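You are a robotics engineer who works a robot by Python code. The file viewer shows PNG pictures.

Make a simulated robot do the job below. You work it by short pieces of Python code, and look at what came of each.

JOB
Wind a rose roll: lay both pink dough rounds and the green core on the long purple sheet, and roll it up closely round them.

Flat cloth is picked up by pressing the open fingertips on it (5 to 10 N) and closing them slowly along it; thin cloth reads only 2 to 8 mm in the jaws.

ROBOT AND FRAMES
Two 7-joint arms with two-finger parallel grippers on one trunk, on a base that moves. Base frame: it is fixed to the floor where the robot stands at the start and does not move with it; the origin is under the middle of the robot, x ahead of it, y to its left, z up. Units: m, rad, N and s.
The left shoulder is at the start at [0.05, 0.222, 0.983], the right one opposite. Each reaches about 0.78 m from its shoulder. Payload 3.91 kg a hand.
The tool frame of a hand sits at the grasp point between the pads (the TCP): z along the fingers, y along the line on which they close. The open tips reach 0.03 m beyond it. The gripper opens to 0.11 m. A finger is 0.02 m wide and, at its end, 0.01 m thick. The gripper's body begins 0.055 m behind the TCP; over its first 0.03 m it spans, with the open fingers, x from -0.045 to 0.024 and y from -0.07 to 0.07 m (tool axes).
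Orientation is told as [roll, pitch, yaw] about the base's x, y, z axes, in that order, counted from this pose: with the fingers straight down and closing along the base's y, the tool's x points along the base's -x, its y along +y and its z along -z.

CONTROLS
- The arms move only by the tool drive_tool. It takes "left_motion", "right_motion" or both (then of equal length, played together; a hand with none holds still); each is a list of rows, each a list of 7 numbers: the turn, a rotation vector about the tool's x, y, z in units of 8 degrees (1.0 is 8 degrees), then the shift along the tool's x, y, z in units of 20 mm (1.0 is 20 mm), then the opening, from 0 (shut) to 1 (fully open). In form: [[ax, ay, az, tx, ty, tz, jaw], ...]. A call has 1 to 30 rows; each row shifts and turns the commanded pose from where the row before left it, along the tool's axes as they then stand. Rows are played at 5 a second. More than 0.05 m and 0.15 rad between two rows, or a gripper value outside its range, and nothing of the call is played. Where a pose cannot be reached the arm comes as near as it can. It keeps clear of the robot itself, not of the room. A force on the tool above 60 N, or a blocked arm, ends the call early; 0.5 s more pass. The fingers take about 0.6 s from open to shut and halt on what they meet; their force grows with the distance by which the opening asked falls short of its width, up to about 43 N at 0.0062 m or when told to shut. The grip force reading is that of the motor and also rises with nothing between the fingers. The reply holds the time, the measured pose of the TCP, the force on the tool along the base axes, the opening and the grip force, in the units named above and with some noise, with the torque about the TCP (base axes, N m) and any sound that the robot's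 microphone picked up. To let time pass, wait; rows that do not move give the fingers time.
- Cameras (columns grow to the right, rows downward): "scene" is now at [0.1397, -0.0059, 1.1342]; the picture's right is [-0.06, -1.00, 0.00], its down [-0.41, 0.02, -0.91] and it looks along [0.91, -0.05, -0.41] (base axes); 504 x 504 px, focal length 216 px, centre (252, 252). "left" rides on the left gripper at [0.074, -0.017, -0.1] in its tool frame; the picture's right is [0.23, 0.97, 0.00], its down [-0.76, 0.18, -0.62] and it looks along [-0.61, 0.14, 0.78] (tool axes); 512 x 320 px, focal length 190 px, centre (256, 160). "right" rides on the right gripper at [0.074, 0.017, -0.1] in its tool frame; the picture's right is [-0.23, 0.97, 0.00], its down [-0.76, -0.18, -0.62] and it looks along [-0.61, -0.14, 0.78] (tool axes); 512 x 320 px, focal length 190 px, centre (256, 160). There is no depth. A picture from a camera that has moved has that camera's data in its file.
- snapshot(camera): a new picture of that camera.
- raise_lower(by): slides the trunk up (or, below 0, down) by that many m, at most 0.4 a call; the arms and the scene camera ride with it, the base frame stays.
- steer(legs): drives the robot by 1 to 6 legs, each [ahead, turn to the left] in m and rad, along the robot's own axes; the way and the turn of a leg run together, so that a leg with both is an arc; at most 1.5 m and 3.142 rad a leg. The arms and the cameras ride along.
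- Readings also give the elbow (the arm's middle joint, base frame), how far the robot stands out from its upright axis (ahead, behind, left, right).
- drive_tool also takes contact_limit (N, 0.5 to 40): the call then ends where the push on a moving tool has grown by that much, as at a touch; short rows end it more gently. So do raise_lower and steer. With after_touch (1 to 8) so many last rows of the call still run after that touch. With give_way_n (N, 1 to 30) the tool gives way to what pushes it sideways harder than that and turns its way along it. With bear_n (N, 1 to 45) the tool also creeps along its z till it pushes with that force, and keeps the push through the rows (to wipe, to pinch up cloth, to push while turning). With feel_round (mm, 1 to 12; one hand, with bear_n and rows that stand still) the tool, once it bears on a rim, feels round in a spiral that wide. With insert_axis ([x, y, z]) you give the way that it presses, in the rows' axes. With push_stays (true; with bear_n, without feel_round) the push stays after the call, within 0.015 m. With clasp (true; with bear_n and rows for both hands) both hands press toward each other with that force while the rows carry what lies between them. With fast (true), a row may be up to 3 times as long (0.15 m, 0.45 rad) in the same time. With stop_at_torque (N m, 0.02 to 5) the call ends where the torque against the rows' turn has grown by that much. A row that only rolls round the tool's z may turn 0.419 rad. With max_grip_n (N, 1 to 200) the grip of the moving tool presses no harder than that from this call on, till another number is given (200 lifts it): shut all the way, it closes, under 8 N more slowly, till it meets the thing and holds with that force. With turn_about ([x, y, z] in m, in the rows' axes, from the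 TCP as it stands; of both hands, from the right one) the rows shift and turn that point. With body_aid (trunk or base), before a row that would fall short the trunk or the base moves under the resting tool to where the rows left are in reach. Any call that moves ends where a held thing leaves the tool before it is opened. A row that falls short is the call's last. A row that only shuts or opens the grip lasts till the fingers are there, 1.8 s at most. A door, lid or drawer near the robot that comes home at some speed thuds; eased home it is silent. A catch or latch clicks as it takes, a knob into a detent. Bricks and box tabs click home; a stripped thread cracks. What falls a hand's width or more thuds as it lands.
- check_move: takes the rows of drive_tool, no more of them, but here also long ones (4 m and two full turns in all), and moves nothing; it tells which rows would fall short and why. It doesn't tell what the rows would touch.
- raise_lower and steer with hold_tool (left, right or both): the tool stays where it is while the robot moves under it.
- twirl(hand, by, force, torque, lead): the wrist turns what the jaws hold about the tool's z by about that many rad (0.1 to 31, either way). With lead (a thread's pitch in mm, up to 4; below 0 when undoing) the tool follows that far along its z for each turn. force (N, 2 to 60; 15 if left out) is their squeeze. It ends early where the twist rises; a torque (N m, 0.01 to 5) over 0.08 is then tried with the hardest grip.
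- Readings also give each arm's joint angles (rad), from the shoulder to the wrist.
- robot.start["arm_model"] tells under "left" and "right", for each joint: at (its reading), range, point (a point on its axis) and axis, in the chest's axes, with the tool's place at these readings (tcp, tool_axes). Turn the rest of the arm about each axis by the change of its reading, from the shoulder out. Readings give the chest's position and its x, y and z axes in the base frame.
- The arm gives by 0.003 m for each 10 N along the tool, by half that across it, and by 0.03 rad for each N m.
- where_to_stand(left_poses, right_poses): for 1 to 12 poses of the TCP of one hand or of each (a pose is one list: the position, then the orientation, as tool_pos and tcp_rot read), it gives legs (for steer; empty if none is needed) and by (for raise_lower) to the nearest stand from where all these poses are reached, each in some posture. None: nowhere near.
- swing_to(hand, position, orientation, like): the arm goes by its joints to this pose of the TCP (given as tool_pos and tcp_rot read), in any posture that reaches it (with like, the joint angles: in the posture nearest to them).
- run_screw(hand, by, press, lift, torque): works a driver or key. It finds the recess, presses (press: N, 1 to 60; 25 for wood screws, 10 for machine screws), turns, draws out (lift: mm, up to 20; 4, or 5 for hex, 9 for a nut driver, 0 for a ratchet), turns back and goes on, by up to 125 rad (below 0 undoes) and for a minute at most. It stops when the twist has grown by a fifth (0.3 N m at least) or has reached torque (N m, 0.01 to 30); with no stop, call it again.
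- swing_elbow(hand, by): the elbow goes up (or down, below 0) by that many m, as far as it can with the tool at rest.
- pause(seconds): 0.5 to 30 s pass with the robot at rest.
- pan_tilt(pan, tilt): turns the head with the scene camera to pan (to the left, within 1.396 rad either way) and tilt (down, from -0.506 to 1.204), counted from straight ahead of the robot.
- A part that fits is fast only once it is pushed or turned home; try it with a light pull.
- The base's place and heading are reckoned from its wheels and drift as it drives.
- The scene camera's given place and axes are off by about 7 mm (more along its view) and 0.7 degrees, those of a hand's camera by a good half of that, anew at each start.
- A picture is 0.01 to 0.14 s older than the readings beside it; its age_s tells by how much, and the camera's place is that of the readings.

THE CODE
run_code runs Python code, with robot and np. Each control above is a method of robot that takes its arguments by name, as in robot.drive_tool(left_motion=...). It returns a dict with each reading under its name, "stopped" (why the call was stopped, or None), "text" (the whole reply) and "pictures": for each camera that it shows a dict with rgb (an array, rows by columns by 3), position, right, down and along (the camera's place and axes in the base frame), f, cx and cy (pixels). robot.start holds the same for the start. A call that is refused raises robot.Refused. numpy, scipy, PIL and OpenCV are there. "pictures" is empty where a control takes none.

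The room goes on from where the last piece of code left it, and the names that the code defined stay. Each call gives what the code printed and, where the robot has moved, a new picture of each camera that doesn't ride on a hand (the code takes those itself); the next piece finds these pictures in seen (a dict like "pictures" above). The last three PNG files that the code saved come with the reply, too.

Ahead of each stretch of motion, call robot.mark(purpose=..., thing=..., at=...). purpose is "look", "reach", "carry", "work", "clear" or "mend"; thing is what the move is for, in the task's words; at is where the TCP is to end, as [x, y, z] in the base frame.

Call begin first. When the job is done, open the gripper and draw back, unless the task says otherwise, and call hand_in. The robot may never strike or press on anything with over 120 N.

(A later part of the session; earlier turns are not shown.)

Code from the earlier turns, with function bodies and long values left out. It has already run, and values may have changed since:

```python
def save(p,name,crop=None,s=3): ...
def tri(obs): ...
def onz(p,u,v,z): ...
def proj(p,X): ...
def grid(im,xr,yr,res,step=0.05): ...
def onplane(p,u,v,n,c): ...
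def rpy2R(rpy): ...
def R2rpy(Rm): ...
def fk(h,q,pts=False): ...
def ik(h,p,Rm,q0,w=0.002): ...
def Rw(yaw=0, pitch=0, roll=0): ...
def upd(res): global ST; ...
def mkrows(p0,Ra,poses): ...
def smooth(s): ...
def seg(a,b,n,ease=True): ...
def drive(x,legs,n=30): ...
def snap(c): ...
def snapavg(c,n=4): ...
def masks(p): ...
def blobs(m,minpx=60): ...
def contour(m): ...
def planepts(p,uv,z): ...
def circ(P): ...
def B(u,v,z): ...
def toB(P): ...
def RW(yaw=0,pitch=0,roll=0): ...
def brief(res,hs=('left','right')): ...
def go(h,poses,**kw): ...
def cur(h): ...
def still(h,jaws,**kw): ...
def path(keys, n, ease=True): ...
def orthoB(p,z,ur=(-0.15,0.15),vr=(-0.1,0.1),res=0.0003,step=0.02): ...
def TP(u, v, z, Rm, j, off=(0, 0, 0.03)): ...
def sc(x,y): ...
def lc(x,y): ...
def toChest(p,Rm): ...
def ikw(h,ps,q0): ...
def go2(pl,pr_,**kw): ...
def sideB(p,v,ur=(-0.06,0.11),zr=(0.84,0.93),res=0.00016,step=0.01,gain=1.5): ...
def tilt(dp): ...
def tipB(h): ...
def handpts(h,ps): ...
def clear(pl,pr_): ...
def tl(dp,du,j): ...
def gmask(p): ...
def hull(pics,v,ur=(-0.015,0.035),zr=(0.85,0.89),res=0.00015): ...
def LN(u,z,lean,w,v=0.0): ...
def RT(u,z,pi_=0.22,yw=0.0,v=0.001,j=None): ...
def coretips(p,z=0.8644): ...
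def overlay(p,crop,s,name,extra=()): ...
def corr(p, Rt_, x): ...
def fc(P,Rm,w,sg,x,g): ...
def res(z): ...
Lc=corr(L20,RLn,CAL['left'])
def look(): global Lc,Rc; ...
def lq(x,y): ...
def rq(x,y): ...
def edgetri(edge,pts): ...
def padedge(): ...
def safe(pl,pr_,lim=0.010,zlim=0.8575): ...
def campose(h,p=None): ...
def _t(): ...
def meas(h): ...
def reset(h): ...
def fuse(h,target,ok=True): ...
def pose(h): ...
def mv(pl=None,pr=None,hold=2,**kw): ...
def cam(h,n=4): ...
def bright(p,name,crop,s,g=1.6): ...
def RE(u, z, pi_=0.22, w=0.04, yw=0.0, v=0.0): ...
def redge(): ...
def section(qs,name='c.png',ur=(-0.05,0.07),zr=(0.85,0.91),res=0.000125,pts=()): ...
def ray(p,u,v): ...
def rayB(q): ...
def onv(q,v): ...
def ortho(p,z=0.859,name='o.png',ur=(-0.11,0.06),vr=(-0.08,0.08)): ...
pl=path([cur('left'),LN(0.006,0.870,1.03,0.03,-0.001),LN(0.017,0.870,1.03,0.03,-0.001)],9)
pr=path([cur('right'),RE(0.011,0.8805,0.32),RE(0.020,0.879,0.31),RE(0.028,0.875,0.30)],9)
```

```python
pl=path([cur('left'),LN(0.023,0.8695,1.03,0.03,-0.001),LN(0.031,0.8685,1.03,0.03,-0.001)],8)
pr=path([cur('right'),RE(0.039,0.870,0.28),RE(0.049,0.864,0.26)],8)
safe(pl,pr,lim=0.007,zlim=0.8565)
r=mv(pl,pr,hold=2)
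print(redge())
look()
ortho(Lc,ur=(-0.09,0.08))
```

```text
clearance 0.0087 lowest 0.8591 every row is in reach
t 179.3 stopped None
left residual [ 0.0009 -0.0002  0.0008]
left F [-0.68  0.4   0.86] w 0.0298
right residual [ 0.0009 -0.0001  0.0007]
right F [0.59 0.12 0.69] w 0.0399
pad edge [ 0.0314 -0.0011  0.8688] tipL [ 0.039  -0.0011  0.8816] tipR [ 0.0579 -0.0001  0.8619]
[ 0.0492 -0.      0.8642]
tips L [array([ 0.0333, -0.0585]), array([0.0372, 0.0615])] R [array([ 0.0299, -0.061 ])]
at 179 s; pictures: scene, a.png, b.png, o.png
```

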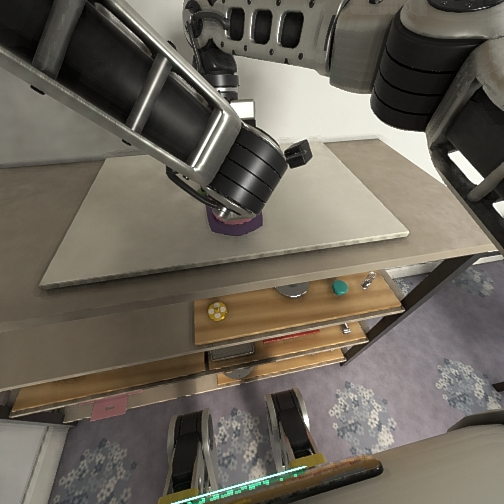

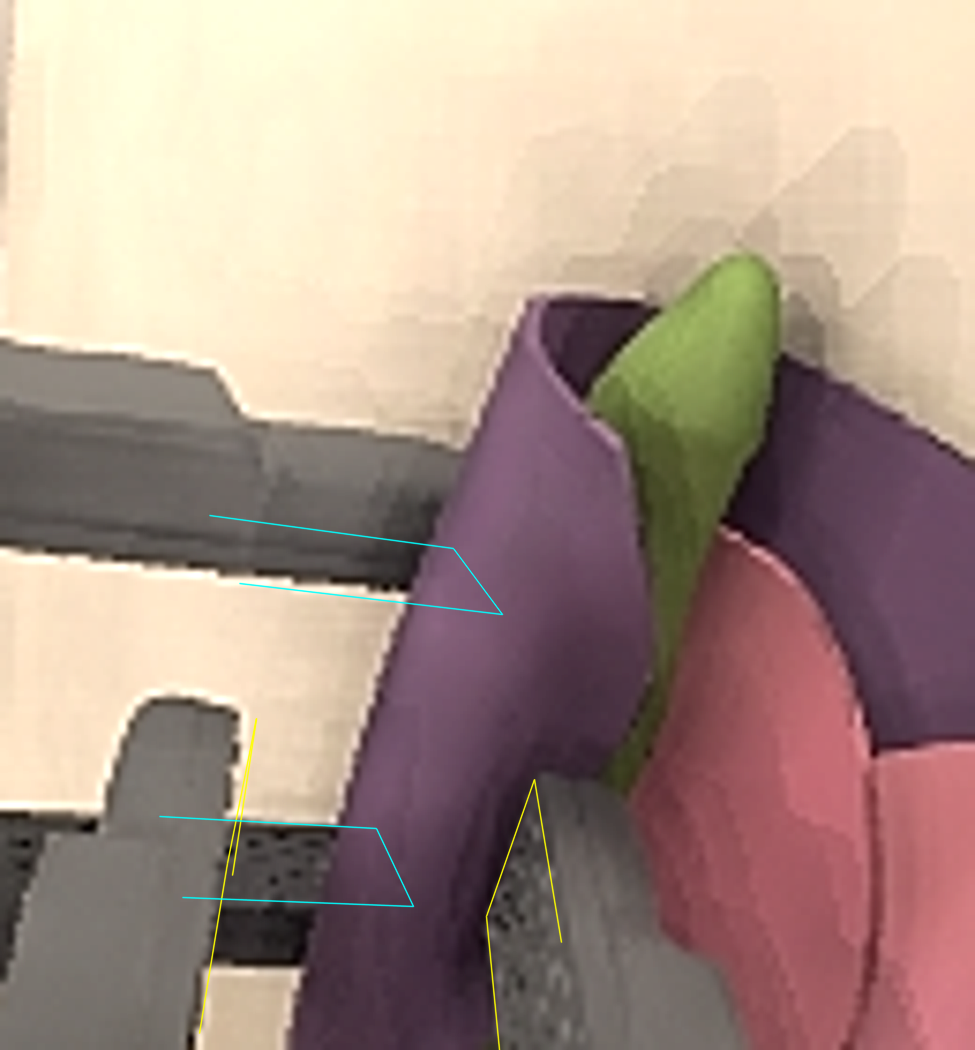

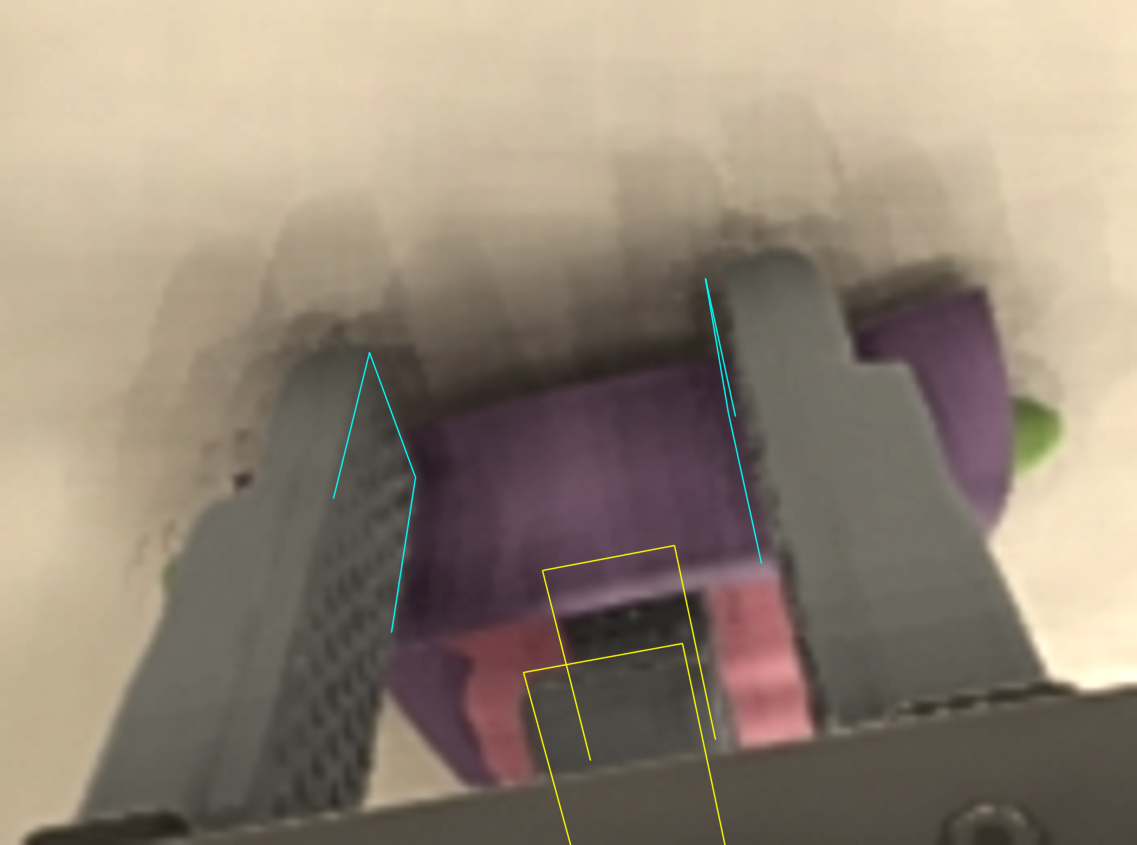

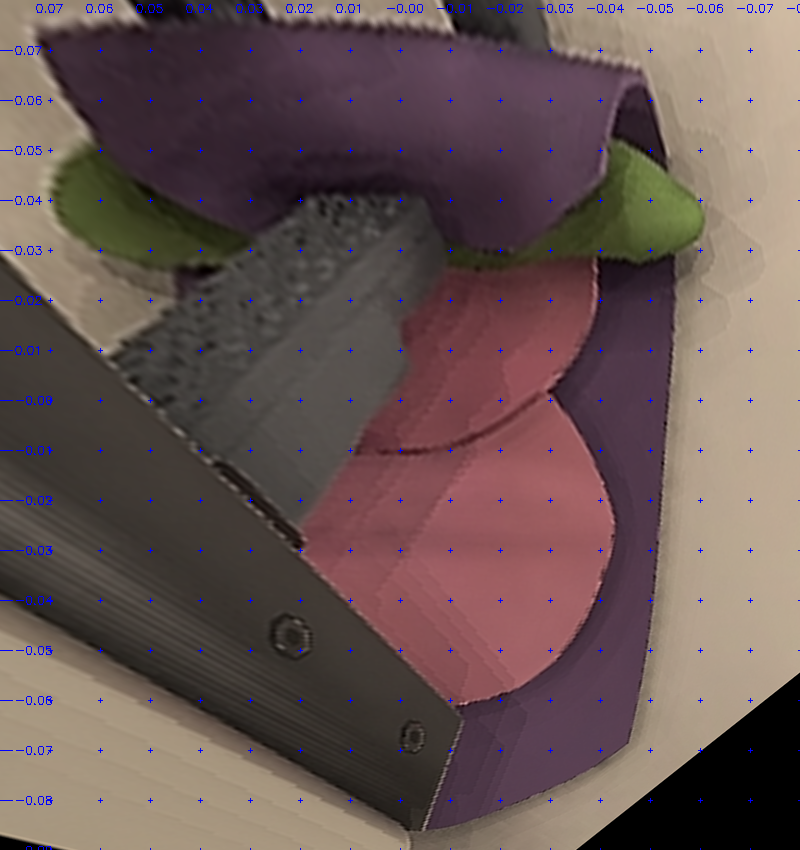

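```python
robot.mark(purpose='work',thing='purple sheet: turn the packet over its tucked end',at=[float(x) for x in RE(0.033,0.879,0.32)[0]])
pl=path([cur('left'),LN(0.030,0.8688,1.03,0.03,-0.001),LN(0.0285,0.8692,1.03,0.03,-0.001)],8)
pr=path([cur('right'),RE(0.0455,0.8655,0.27),RE(0.042,0.8705,0.29),RE(0.038,0.876,0.31)],8)
safe(pl,pr,lim=0.007,zlim=0.8565)
r=mv(pl,pr,hold=2)
print(redge())
look()
bright(Lc,'l.png',(230,40,370,200),6,2.0)
```

```text
clearance 0.009 lowest 0.8596 every row is in reach
t 181.4 stopped None
left residual [0.0001 0.0003 0.0006]
left F [-0.66 -0.38  0.73] w 0.0298
right residual [-0.0001 -0.0008  0.0001]
right F [0.8  0.24 0.13] w 0.0398
pad edge [ 0.0286 -0.0009  0.8695] tipL [ 0.0362 -0.0009  0.8822] tipR [ 0.0466 -0.0002  0.8733]
[ 0.038  -0.0002  0.876 ]
tips L [array([ 0.0288, -0.0595]), array([0.0332, 0.0705])] R [array([ 0.027 , -0.0601]), array([0.0186, 0.0655])]
at 181 s; pictures: scene, a.png, b.png, l.png
```

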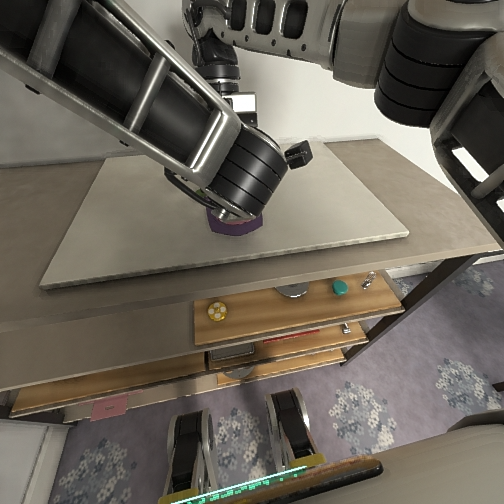

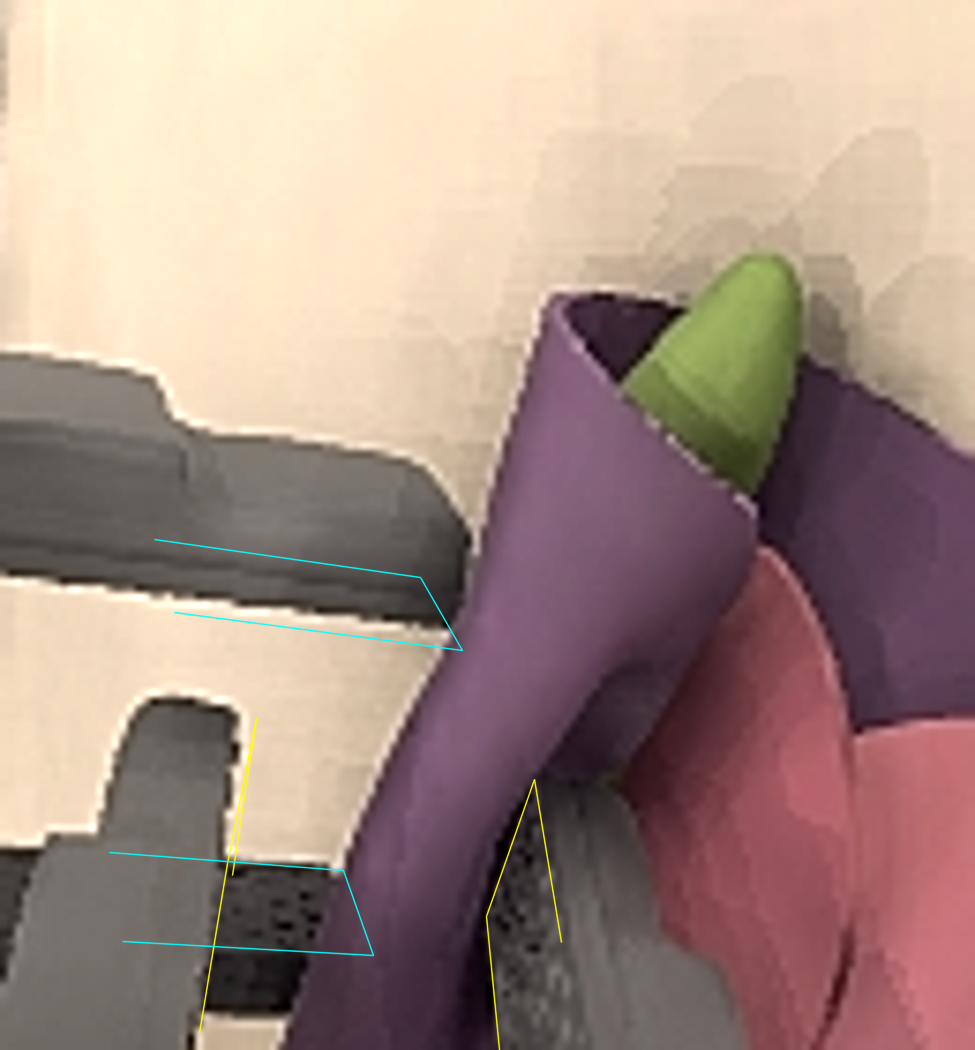

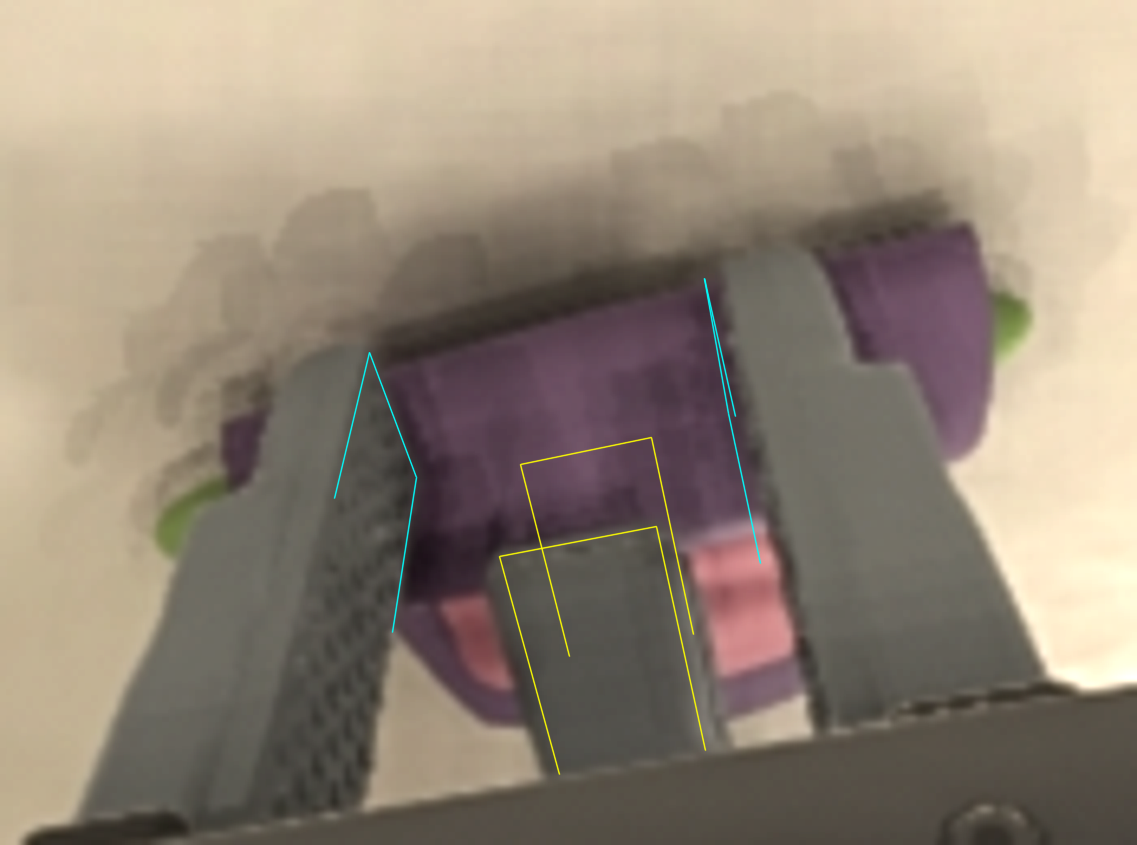

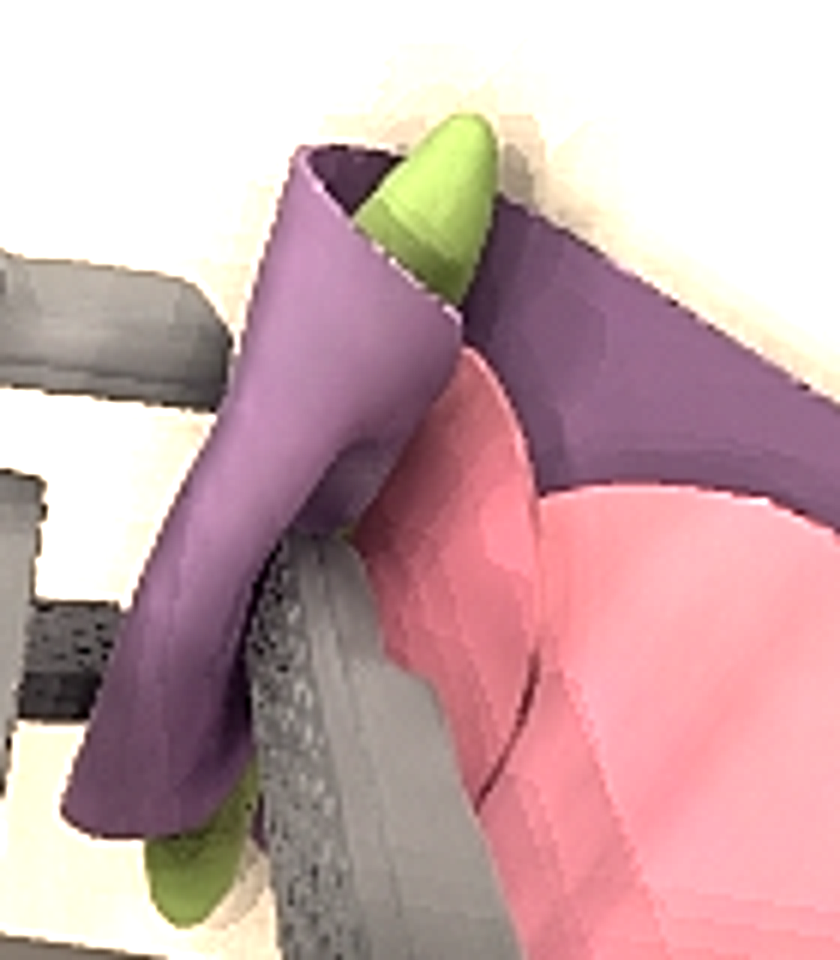

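```python
section([(lq(375,790),(255,0,0)),(lq(320,940),(255,0,0)),(rq(550,322),(0,0,255)),(rq(730,528),(0,0,255)),(rq(460,595),(0,0,255)),(lq(615,770),(200,0,200)),(lq(635,780),(0,150,0)),(lq(520,820),(0,150,150)),(lq(470,940),(0,150,150))],ur=(-0.04,0.08))
bright(Lc,'l.png',(255,95,315,160),15,2.6)
```

```text
at 181 s; pictures: c.png, l.png
```

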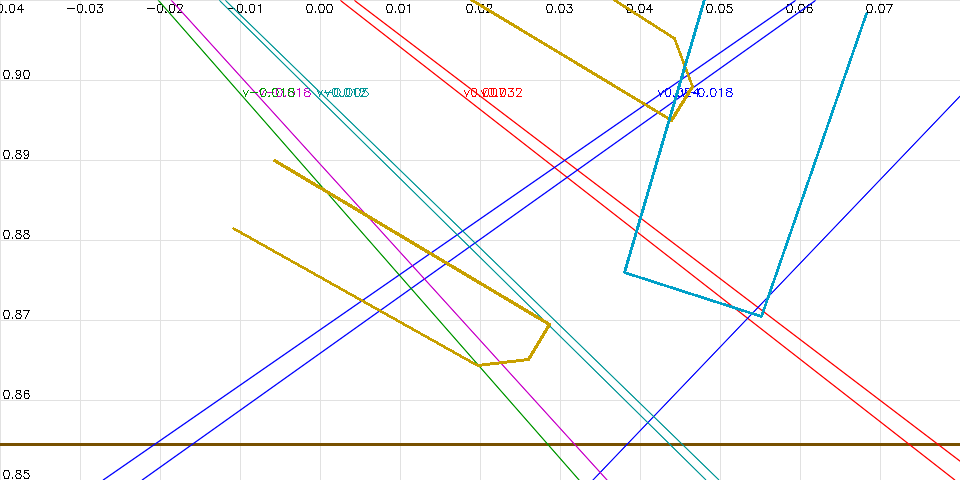

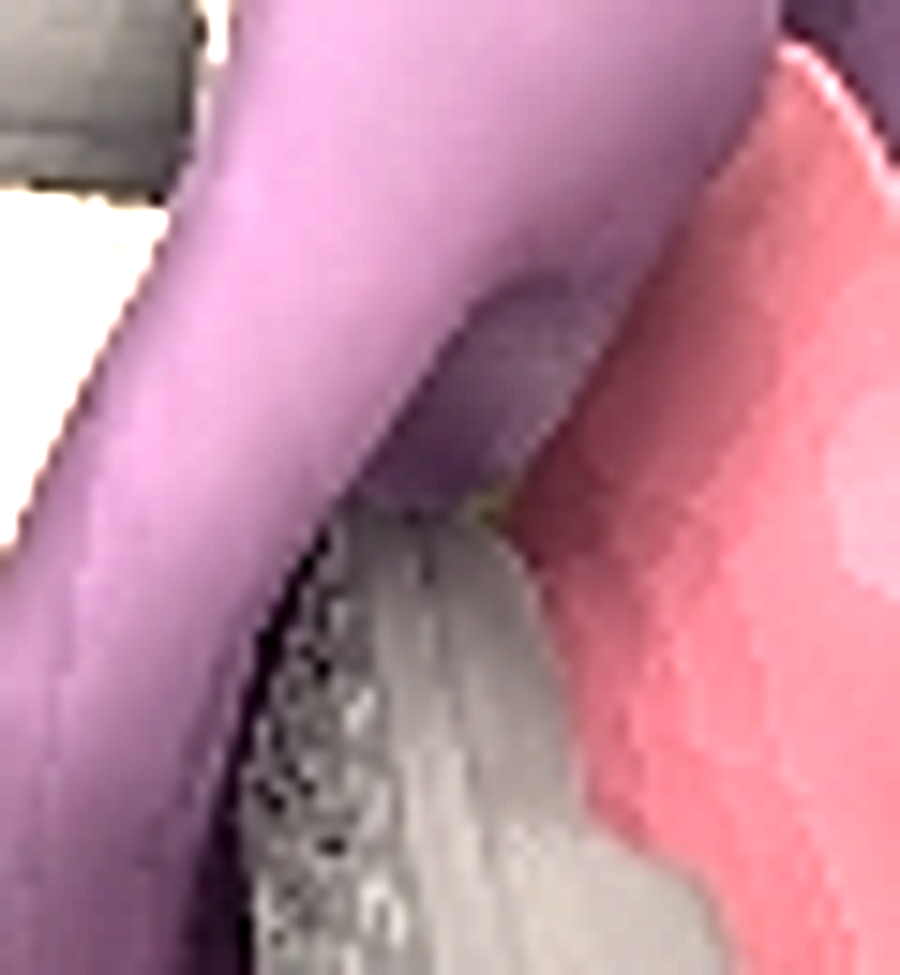

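```python
pl=seg(cur('left'),LN(0.0285,0.8702,1.03,0.03,-0.0005),6)
pr=path([cur('right'),RE(0.033,0.878,0.32),RE(0.0275,0.8805,0.33)],6)
safe(pl,pr,lim=0.007,zlim=0.8565)
r=mv(pl,pr,hold=2)
print(redge())
look()
ortho(Lc,ur=(-0.09,0.08))
```

```text
clearance 0.0093 lowest 0.8609 every row is in reach
t 183.1 stopped None
left residual [-0.0011 -0.0005 -0.0005]
left F [-2.35  0.14 -0.39] w 0.0299
right residual [-0.0002 -0.0008 -0.0013]
right F [1.75 0.34 0.39] w 0.0398
pad edge [ 0.0282 -0.0007  0.8701] tipL [ 0.0359 -0.0007  0.8829] tipR [ 0.036  -0.0003  0.8772]
[ 0.0275 -0.0003  0.8801]
tips L [array([ 0.03  , -0.0586]), array([0.0206, 0.0667])] R [array([ 0.028 , -0.0602]), array([0.0078, 0.0623])]
at 183 s; pictures: scene, a.png, b.png, o.png
```

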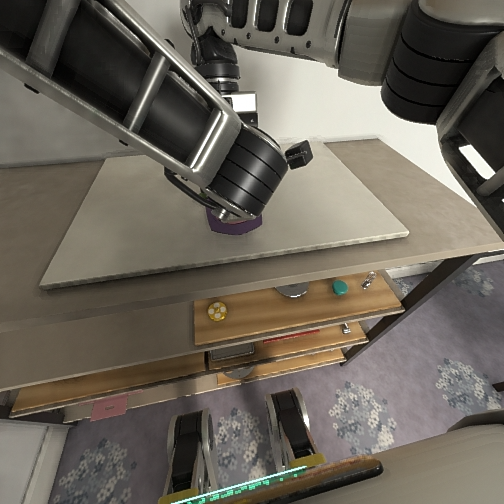

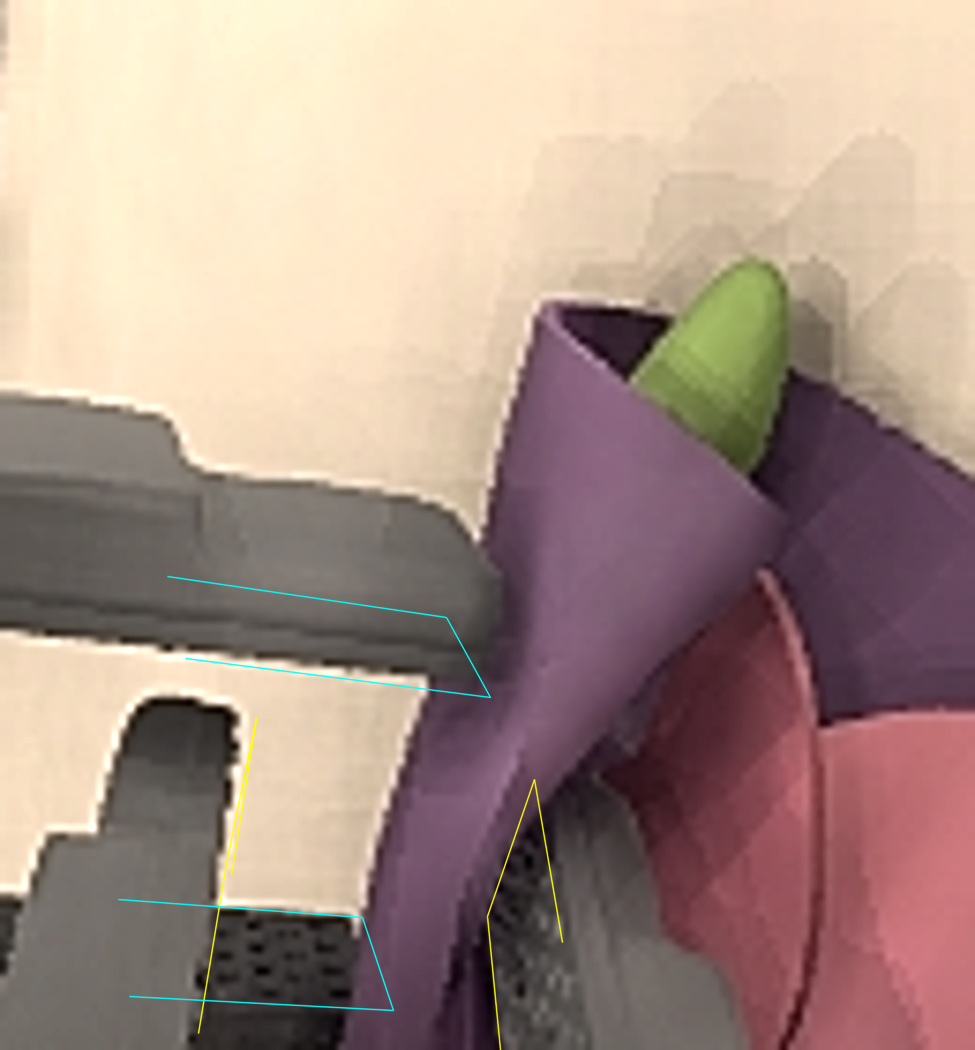

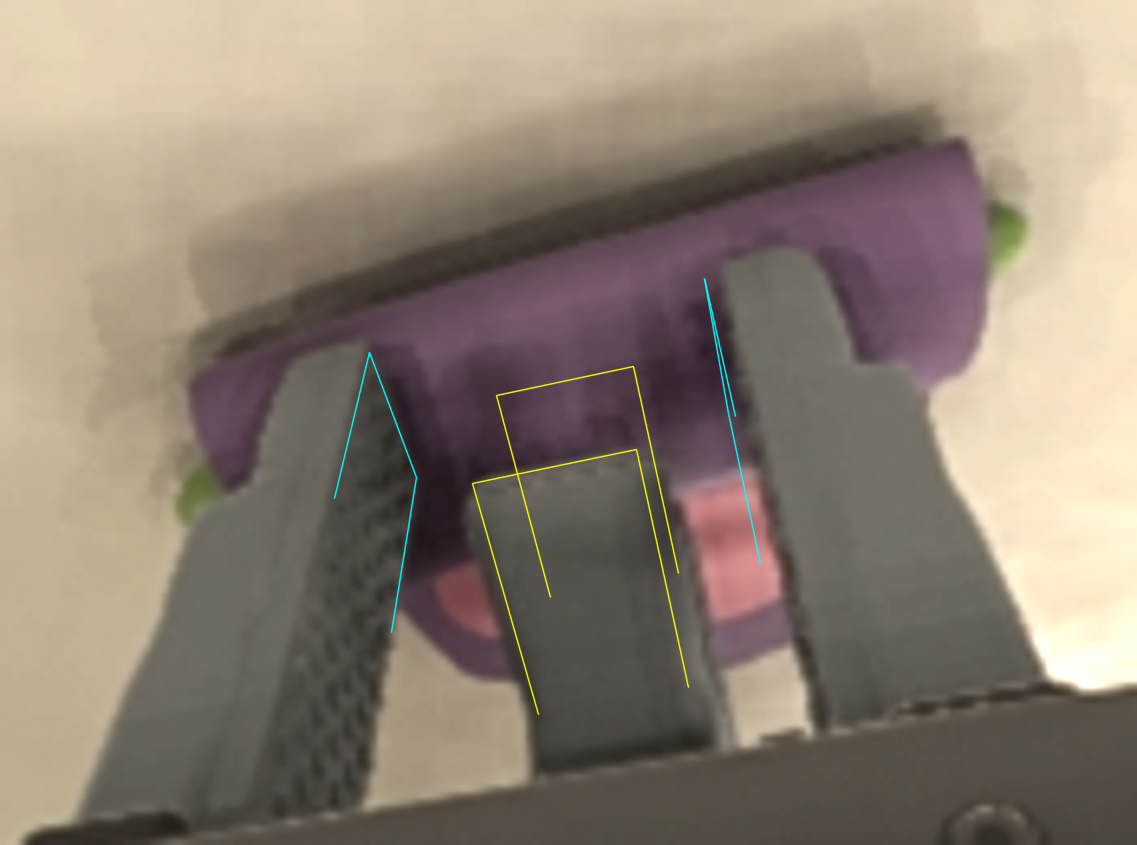

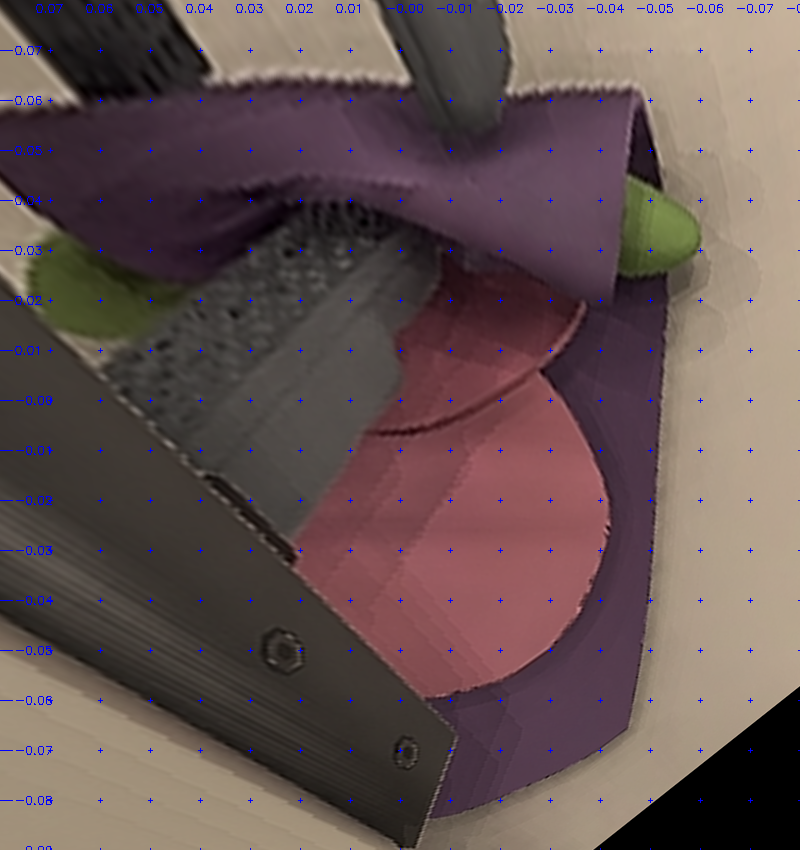

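```python
section([(lq(392,790),(255,0,0)),(lq(358,930),(255,0,0)),(rq(550,245),(0,0,255)),(rq(720,478),(0,0,255)),(rq(450,567),(0,0,255)),(lq(605,770),(200,0,200)),(lq(535,815),(0,150,150)),(lq(485,930),(0,150,150))],ur=(-0.04,0.08))
bright(Lc,'l.png',(230,40,370,210),6,2.4)
```

```text
at 183 s; pictures: c.png, l.png
```

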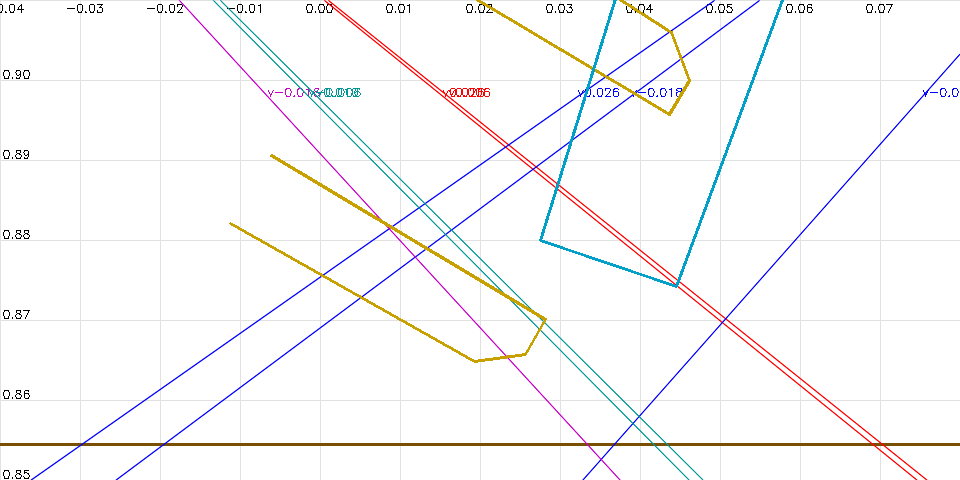

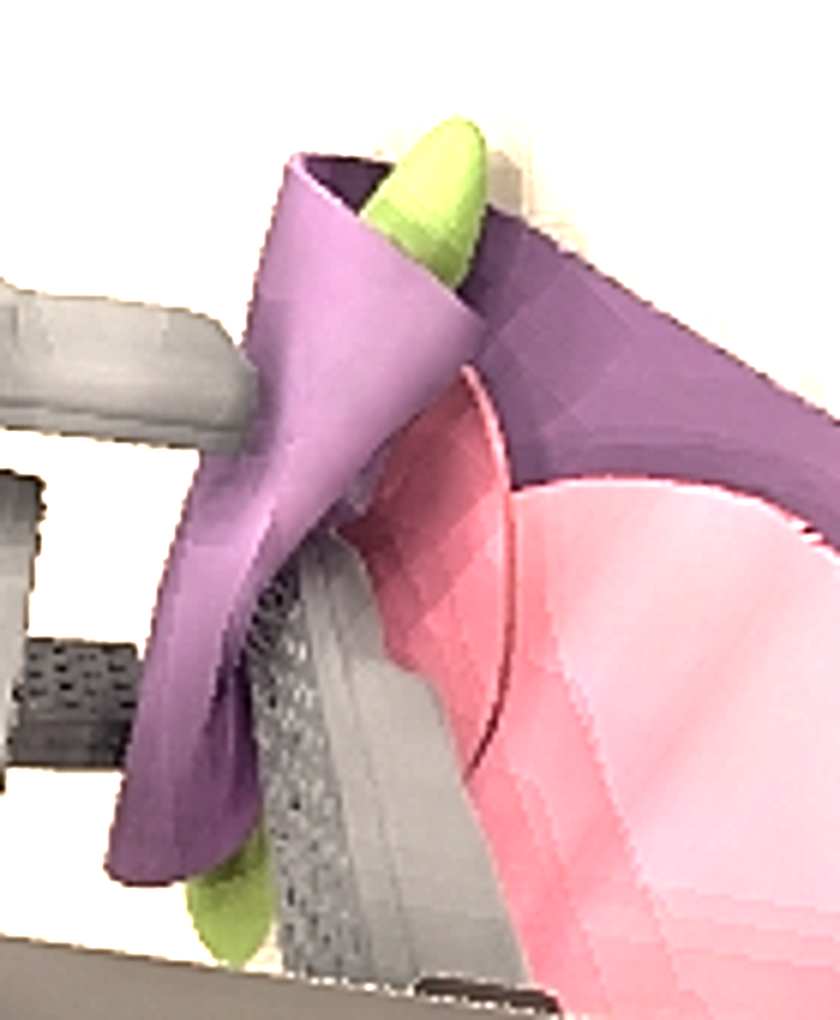

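```python
for lean in(1.03,0.98,0.95,0.92):
    for w in(0.013,):
        print(lean,w,[clear(LN(0.028,0.8705,lean,w,-0.0005),RE(u,z,p_)) for u,z,p_ in((0.028,0.881,0.33),(0.029,0.882,0.4),(0.031,0.882,0.36))])
for p_ in(0.36,0.4,0.45):
    print(p_,robot.check_move(right_motion=mkrows(*pose('right'),[RE(0.029,0.882,p_)]))['text'][:100])
```

```text
1.03 0.013 [(0.0095, array([ 0.041, -0.02 ,  0.89 ]), 0.8598), (0.0096, array([ 0.033, -0.02 ,  0.894]), 0.8598), (0.0095, array([ 0.037, -0.02 ,  0.886]), 0.8598)]
0.98 0.013 [(0.0095, array([ 0.041, -0.02 ,  0.89 ]), 0.8622), (0.0096, array([ 0.042, -0.02 ,  0.89 ]), 0.8622), (0.0095, array([ 0.035, -0.02 ,  0.881]), 0.8622)]
0.95 0.013 [(0.0096, array([ 0.041, -0.02 ,  0.89 ]), 0.8624), (0.0096, array([ 0.042, -0.02 ,  0.89 ]), 0.8624), (0.0095, array([ 0.035, -0.02 ,  0.881]), 0.8624)]
0.92 0.013 [(0.0095, array([ 0.039, -0.02 ,  0.884]), 0.8625), (0.0095, array([ 0.038, -0.02 ,  0.892]), 0.8625), (0.0096, array([ 0.035, -0.02 ,  0.881]), 0.8625)]
0.36 every row is in reach
0.4 every row is in reach
0.45 every row is in reach
at 183 s; pictures: scene
```

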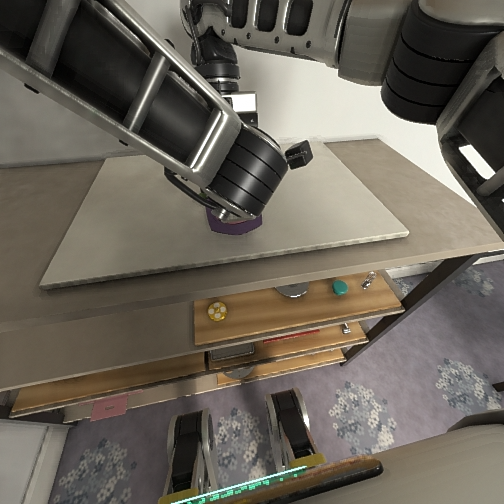

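```python
robot.mark(purpose='work',thing='purple sheet: press the first fold close round the core',at=[float(x) for x in LN(0.028,0.8703,1.0,0.014)[0]])
pl=[LN(0.028,0.8703,1.03-0.03*k/4,0.03-0.004*k,-0.0005) for k in(1,2,3,4)]
pr=seg(cur('right'),RE(0.0285,0.8812,0.33),4)
safe(pl,pr,lim=0.007,zlim=0.8565)
r=mv(pl,pr,hold=3)
print(redge(),r['left_gripper_force'])
look()
bright(Lc,'l.png',(230,40,370,210),6,2.4)
```

```text
clearance 0.0095 lowest 0.8618 every row is in reach
t 185.2 stopped None
left residual [ 0.0006 -0.0005 -0.0021]
left F [-0.32 -0.02  0.13] w 0.0153
right residual [-0.0008  0.0008 -0.0001]
right F [0.26 0.22 0.22] w 0.04
pad edge [ 0.0278 -0.0007  0.8691] tipL [ 0.032  -0.0007  0.8755] tipR [0.0368 0.0002 0.8782]
[0.0283 0.0002 0.8812] 0.2
tips L [array([ 0.0328, -0.0579]), array([0.0288, 0.0702])] R [array([ 0.0312, -0.0599]), array([0.0178, 0.0628])]
at 185 s; pictures: scene, a.png, b.png, l.png
```

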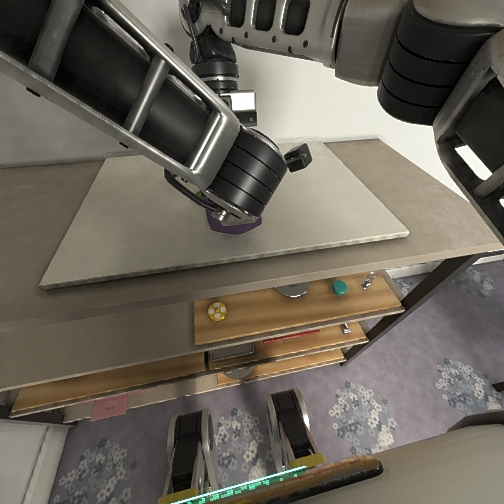

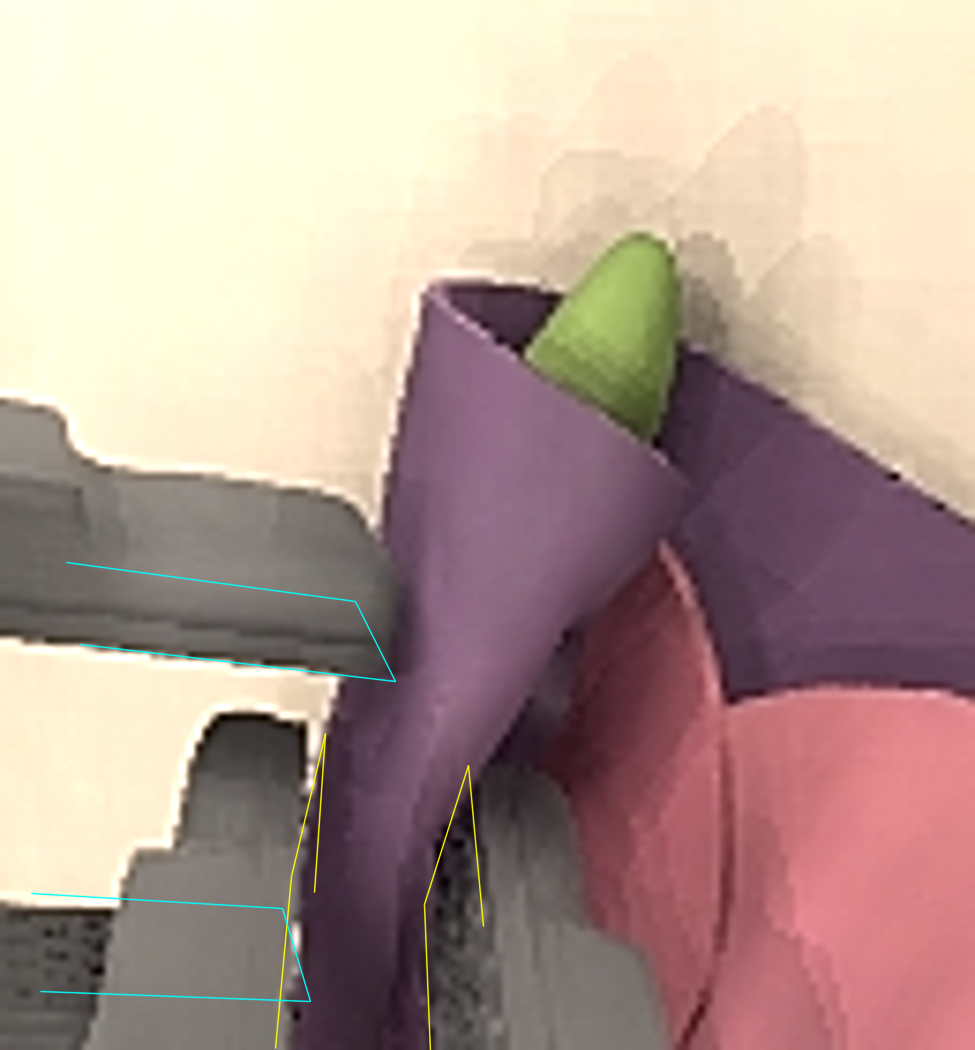

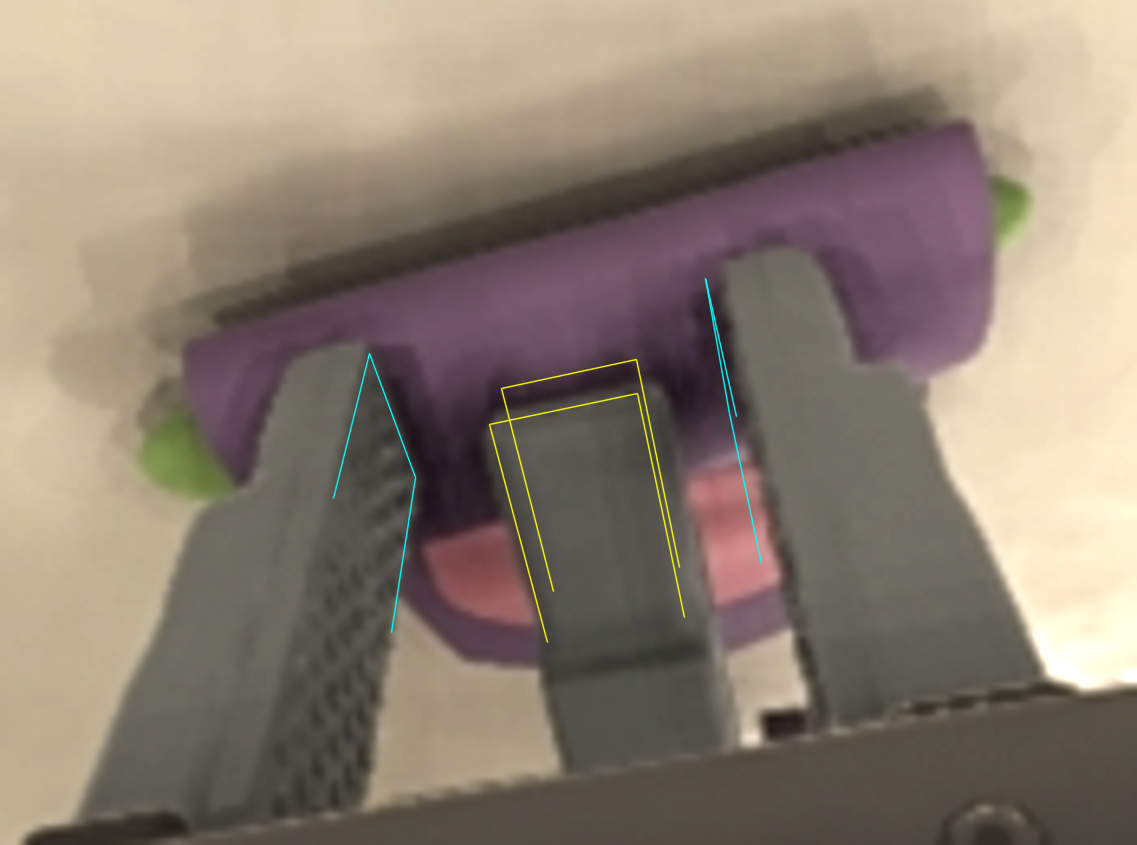

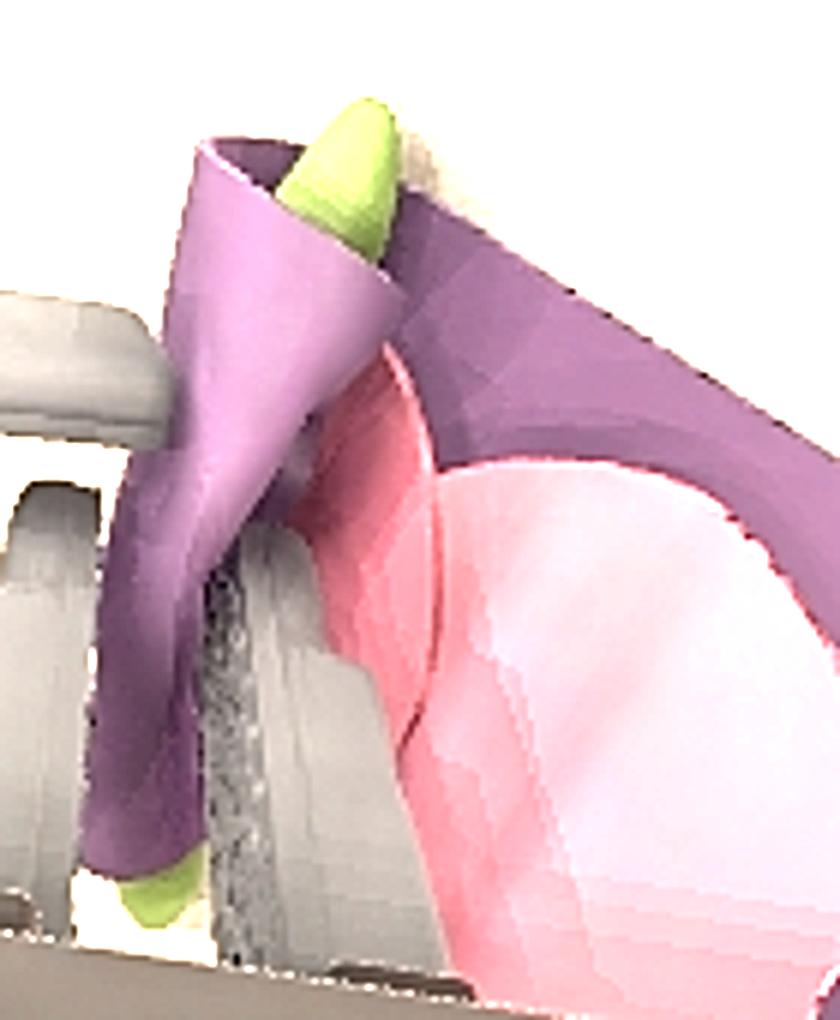

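```python
section([(lq(312,760),(255,0,0)),(lq(295,900),(255,0,0)),(rq(550,230),(0,0,255)),(rq(720,462),(0,0,255)),(rq(460,532),(0,0,255)),(lq(560,745),(200,0,200)),(lq(572,680),(200,0,200)),(lq(470,780),(0,150,150)),(lq(425,890),(0,150,150))],ur=(-0.04,0.08))
bright(Lc,'l.png',(240,95,305,170),13,2.6)
ortho(Lc,ur=(-0.09,0.08))
```

```text
at 185 s; pictures: c.png, l.png, o.png
```

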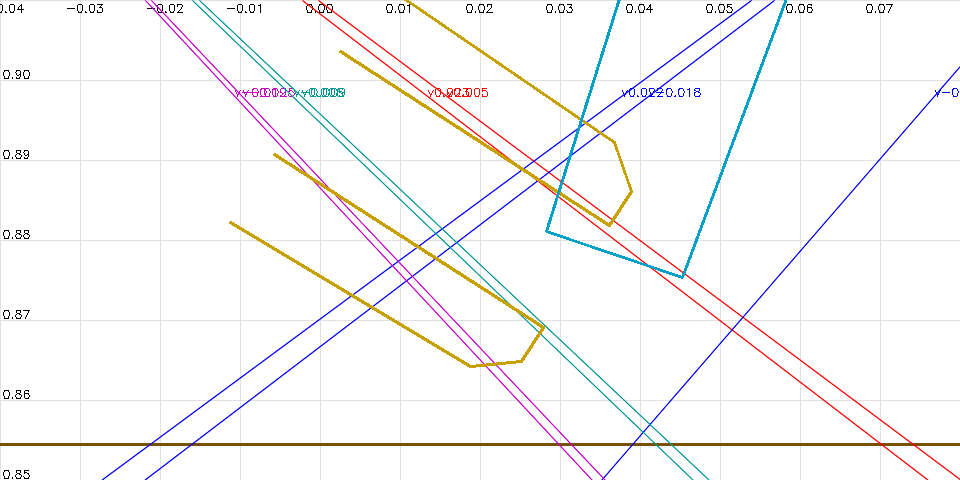

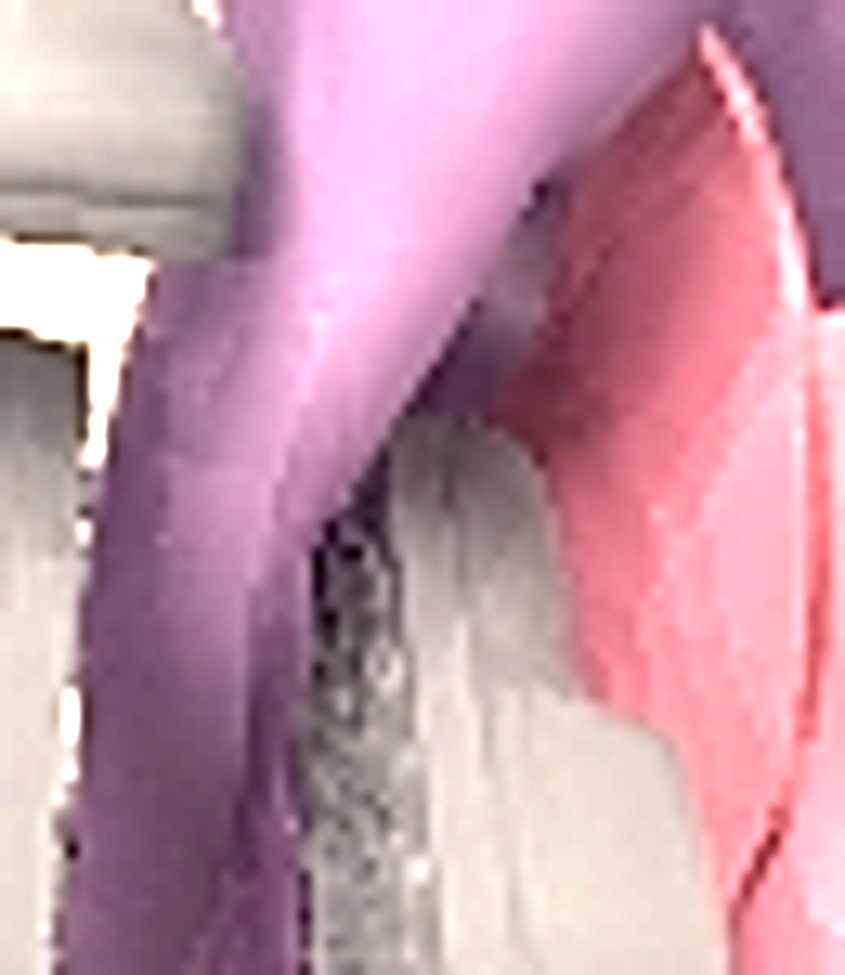

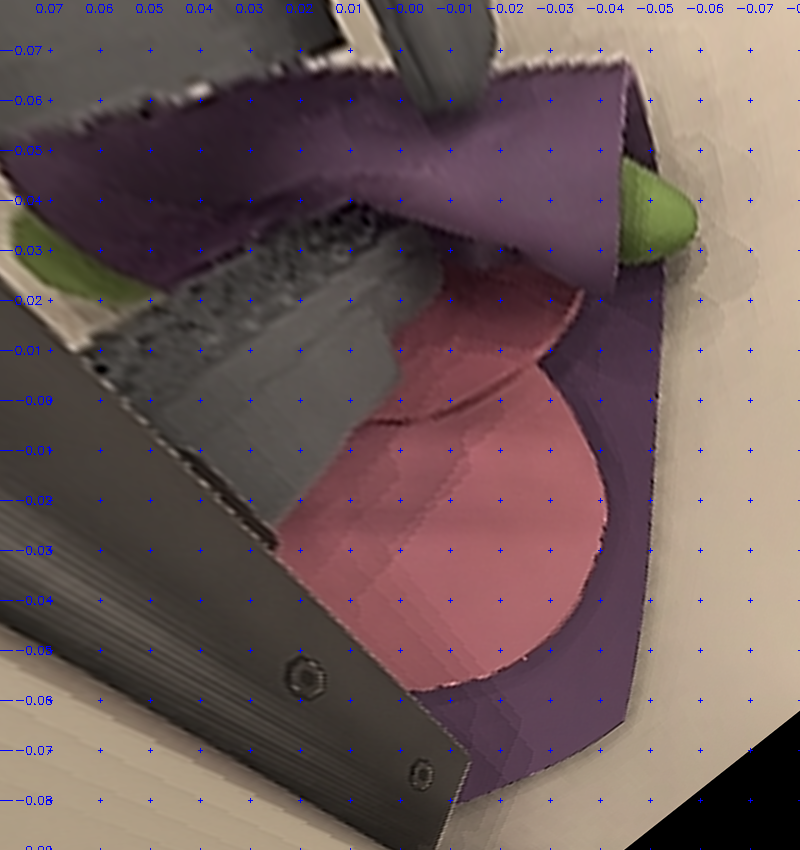

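```python
pl=[LN(0.0285,0.8700,1.0,0.0095,-0.0005)]
pl=[seg(cur('left'),pl[0],2)[0][:2]+(0.0095/0.11,),pl[0]]
pr=[cur('right')]*2
safe(pl,pr,lim=0.007,zlim=0.8565)
r=mv(pl,None,hold=2)
print(redge(),r['left_gripper_force'])
look()
bright(Lc,'l.png',(230,40,370,210),6,2.4)
```

```text
clearance 0.0094 lowest 0.861 every row is in reach
t 186.2 stopped None
left residual [0.0002 0.0007 0.0003]
left F [-0.38 -0.16 -0.41] w 0.0096
right residual [-0.0006  0.0005 -0.0002]
right F [ 0.16 -0.1   0.2 ] w 0.0398
pad edge [ 0.0286 -0.0003  0.8701] tipL [ 0.0311 -0.0003  0.8741] tipR [0.0366 0.0003 0.8782]
[0.028  0.0003 0.8811] 1.9
tips L [array([ 0.031, -0.058]), array([0.0295, 0.072 ])] R [array([ 0.0309, -0.0601]), array([0.0171, 0.0638])]
at 186 s; pictures: scene, a.png, b.png, l.png
```

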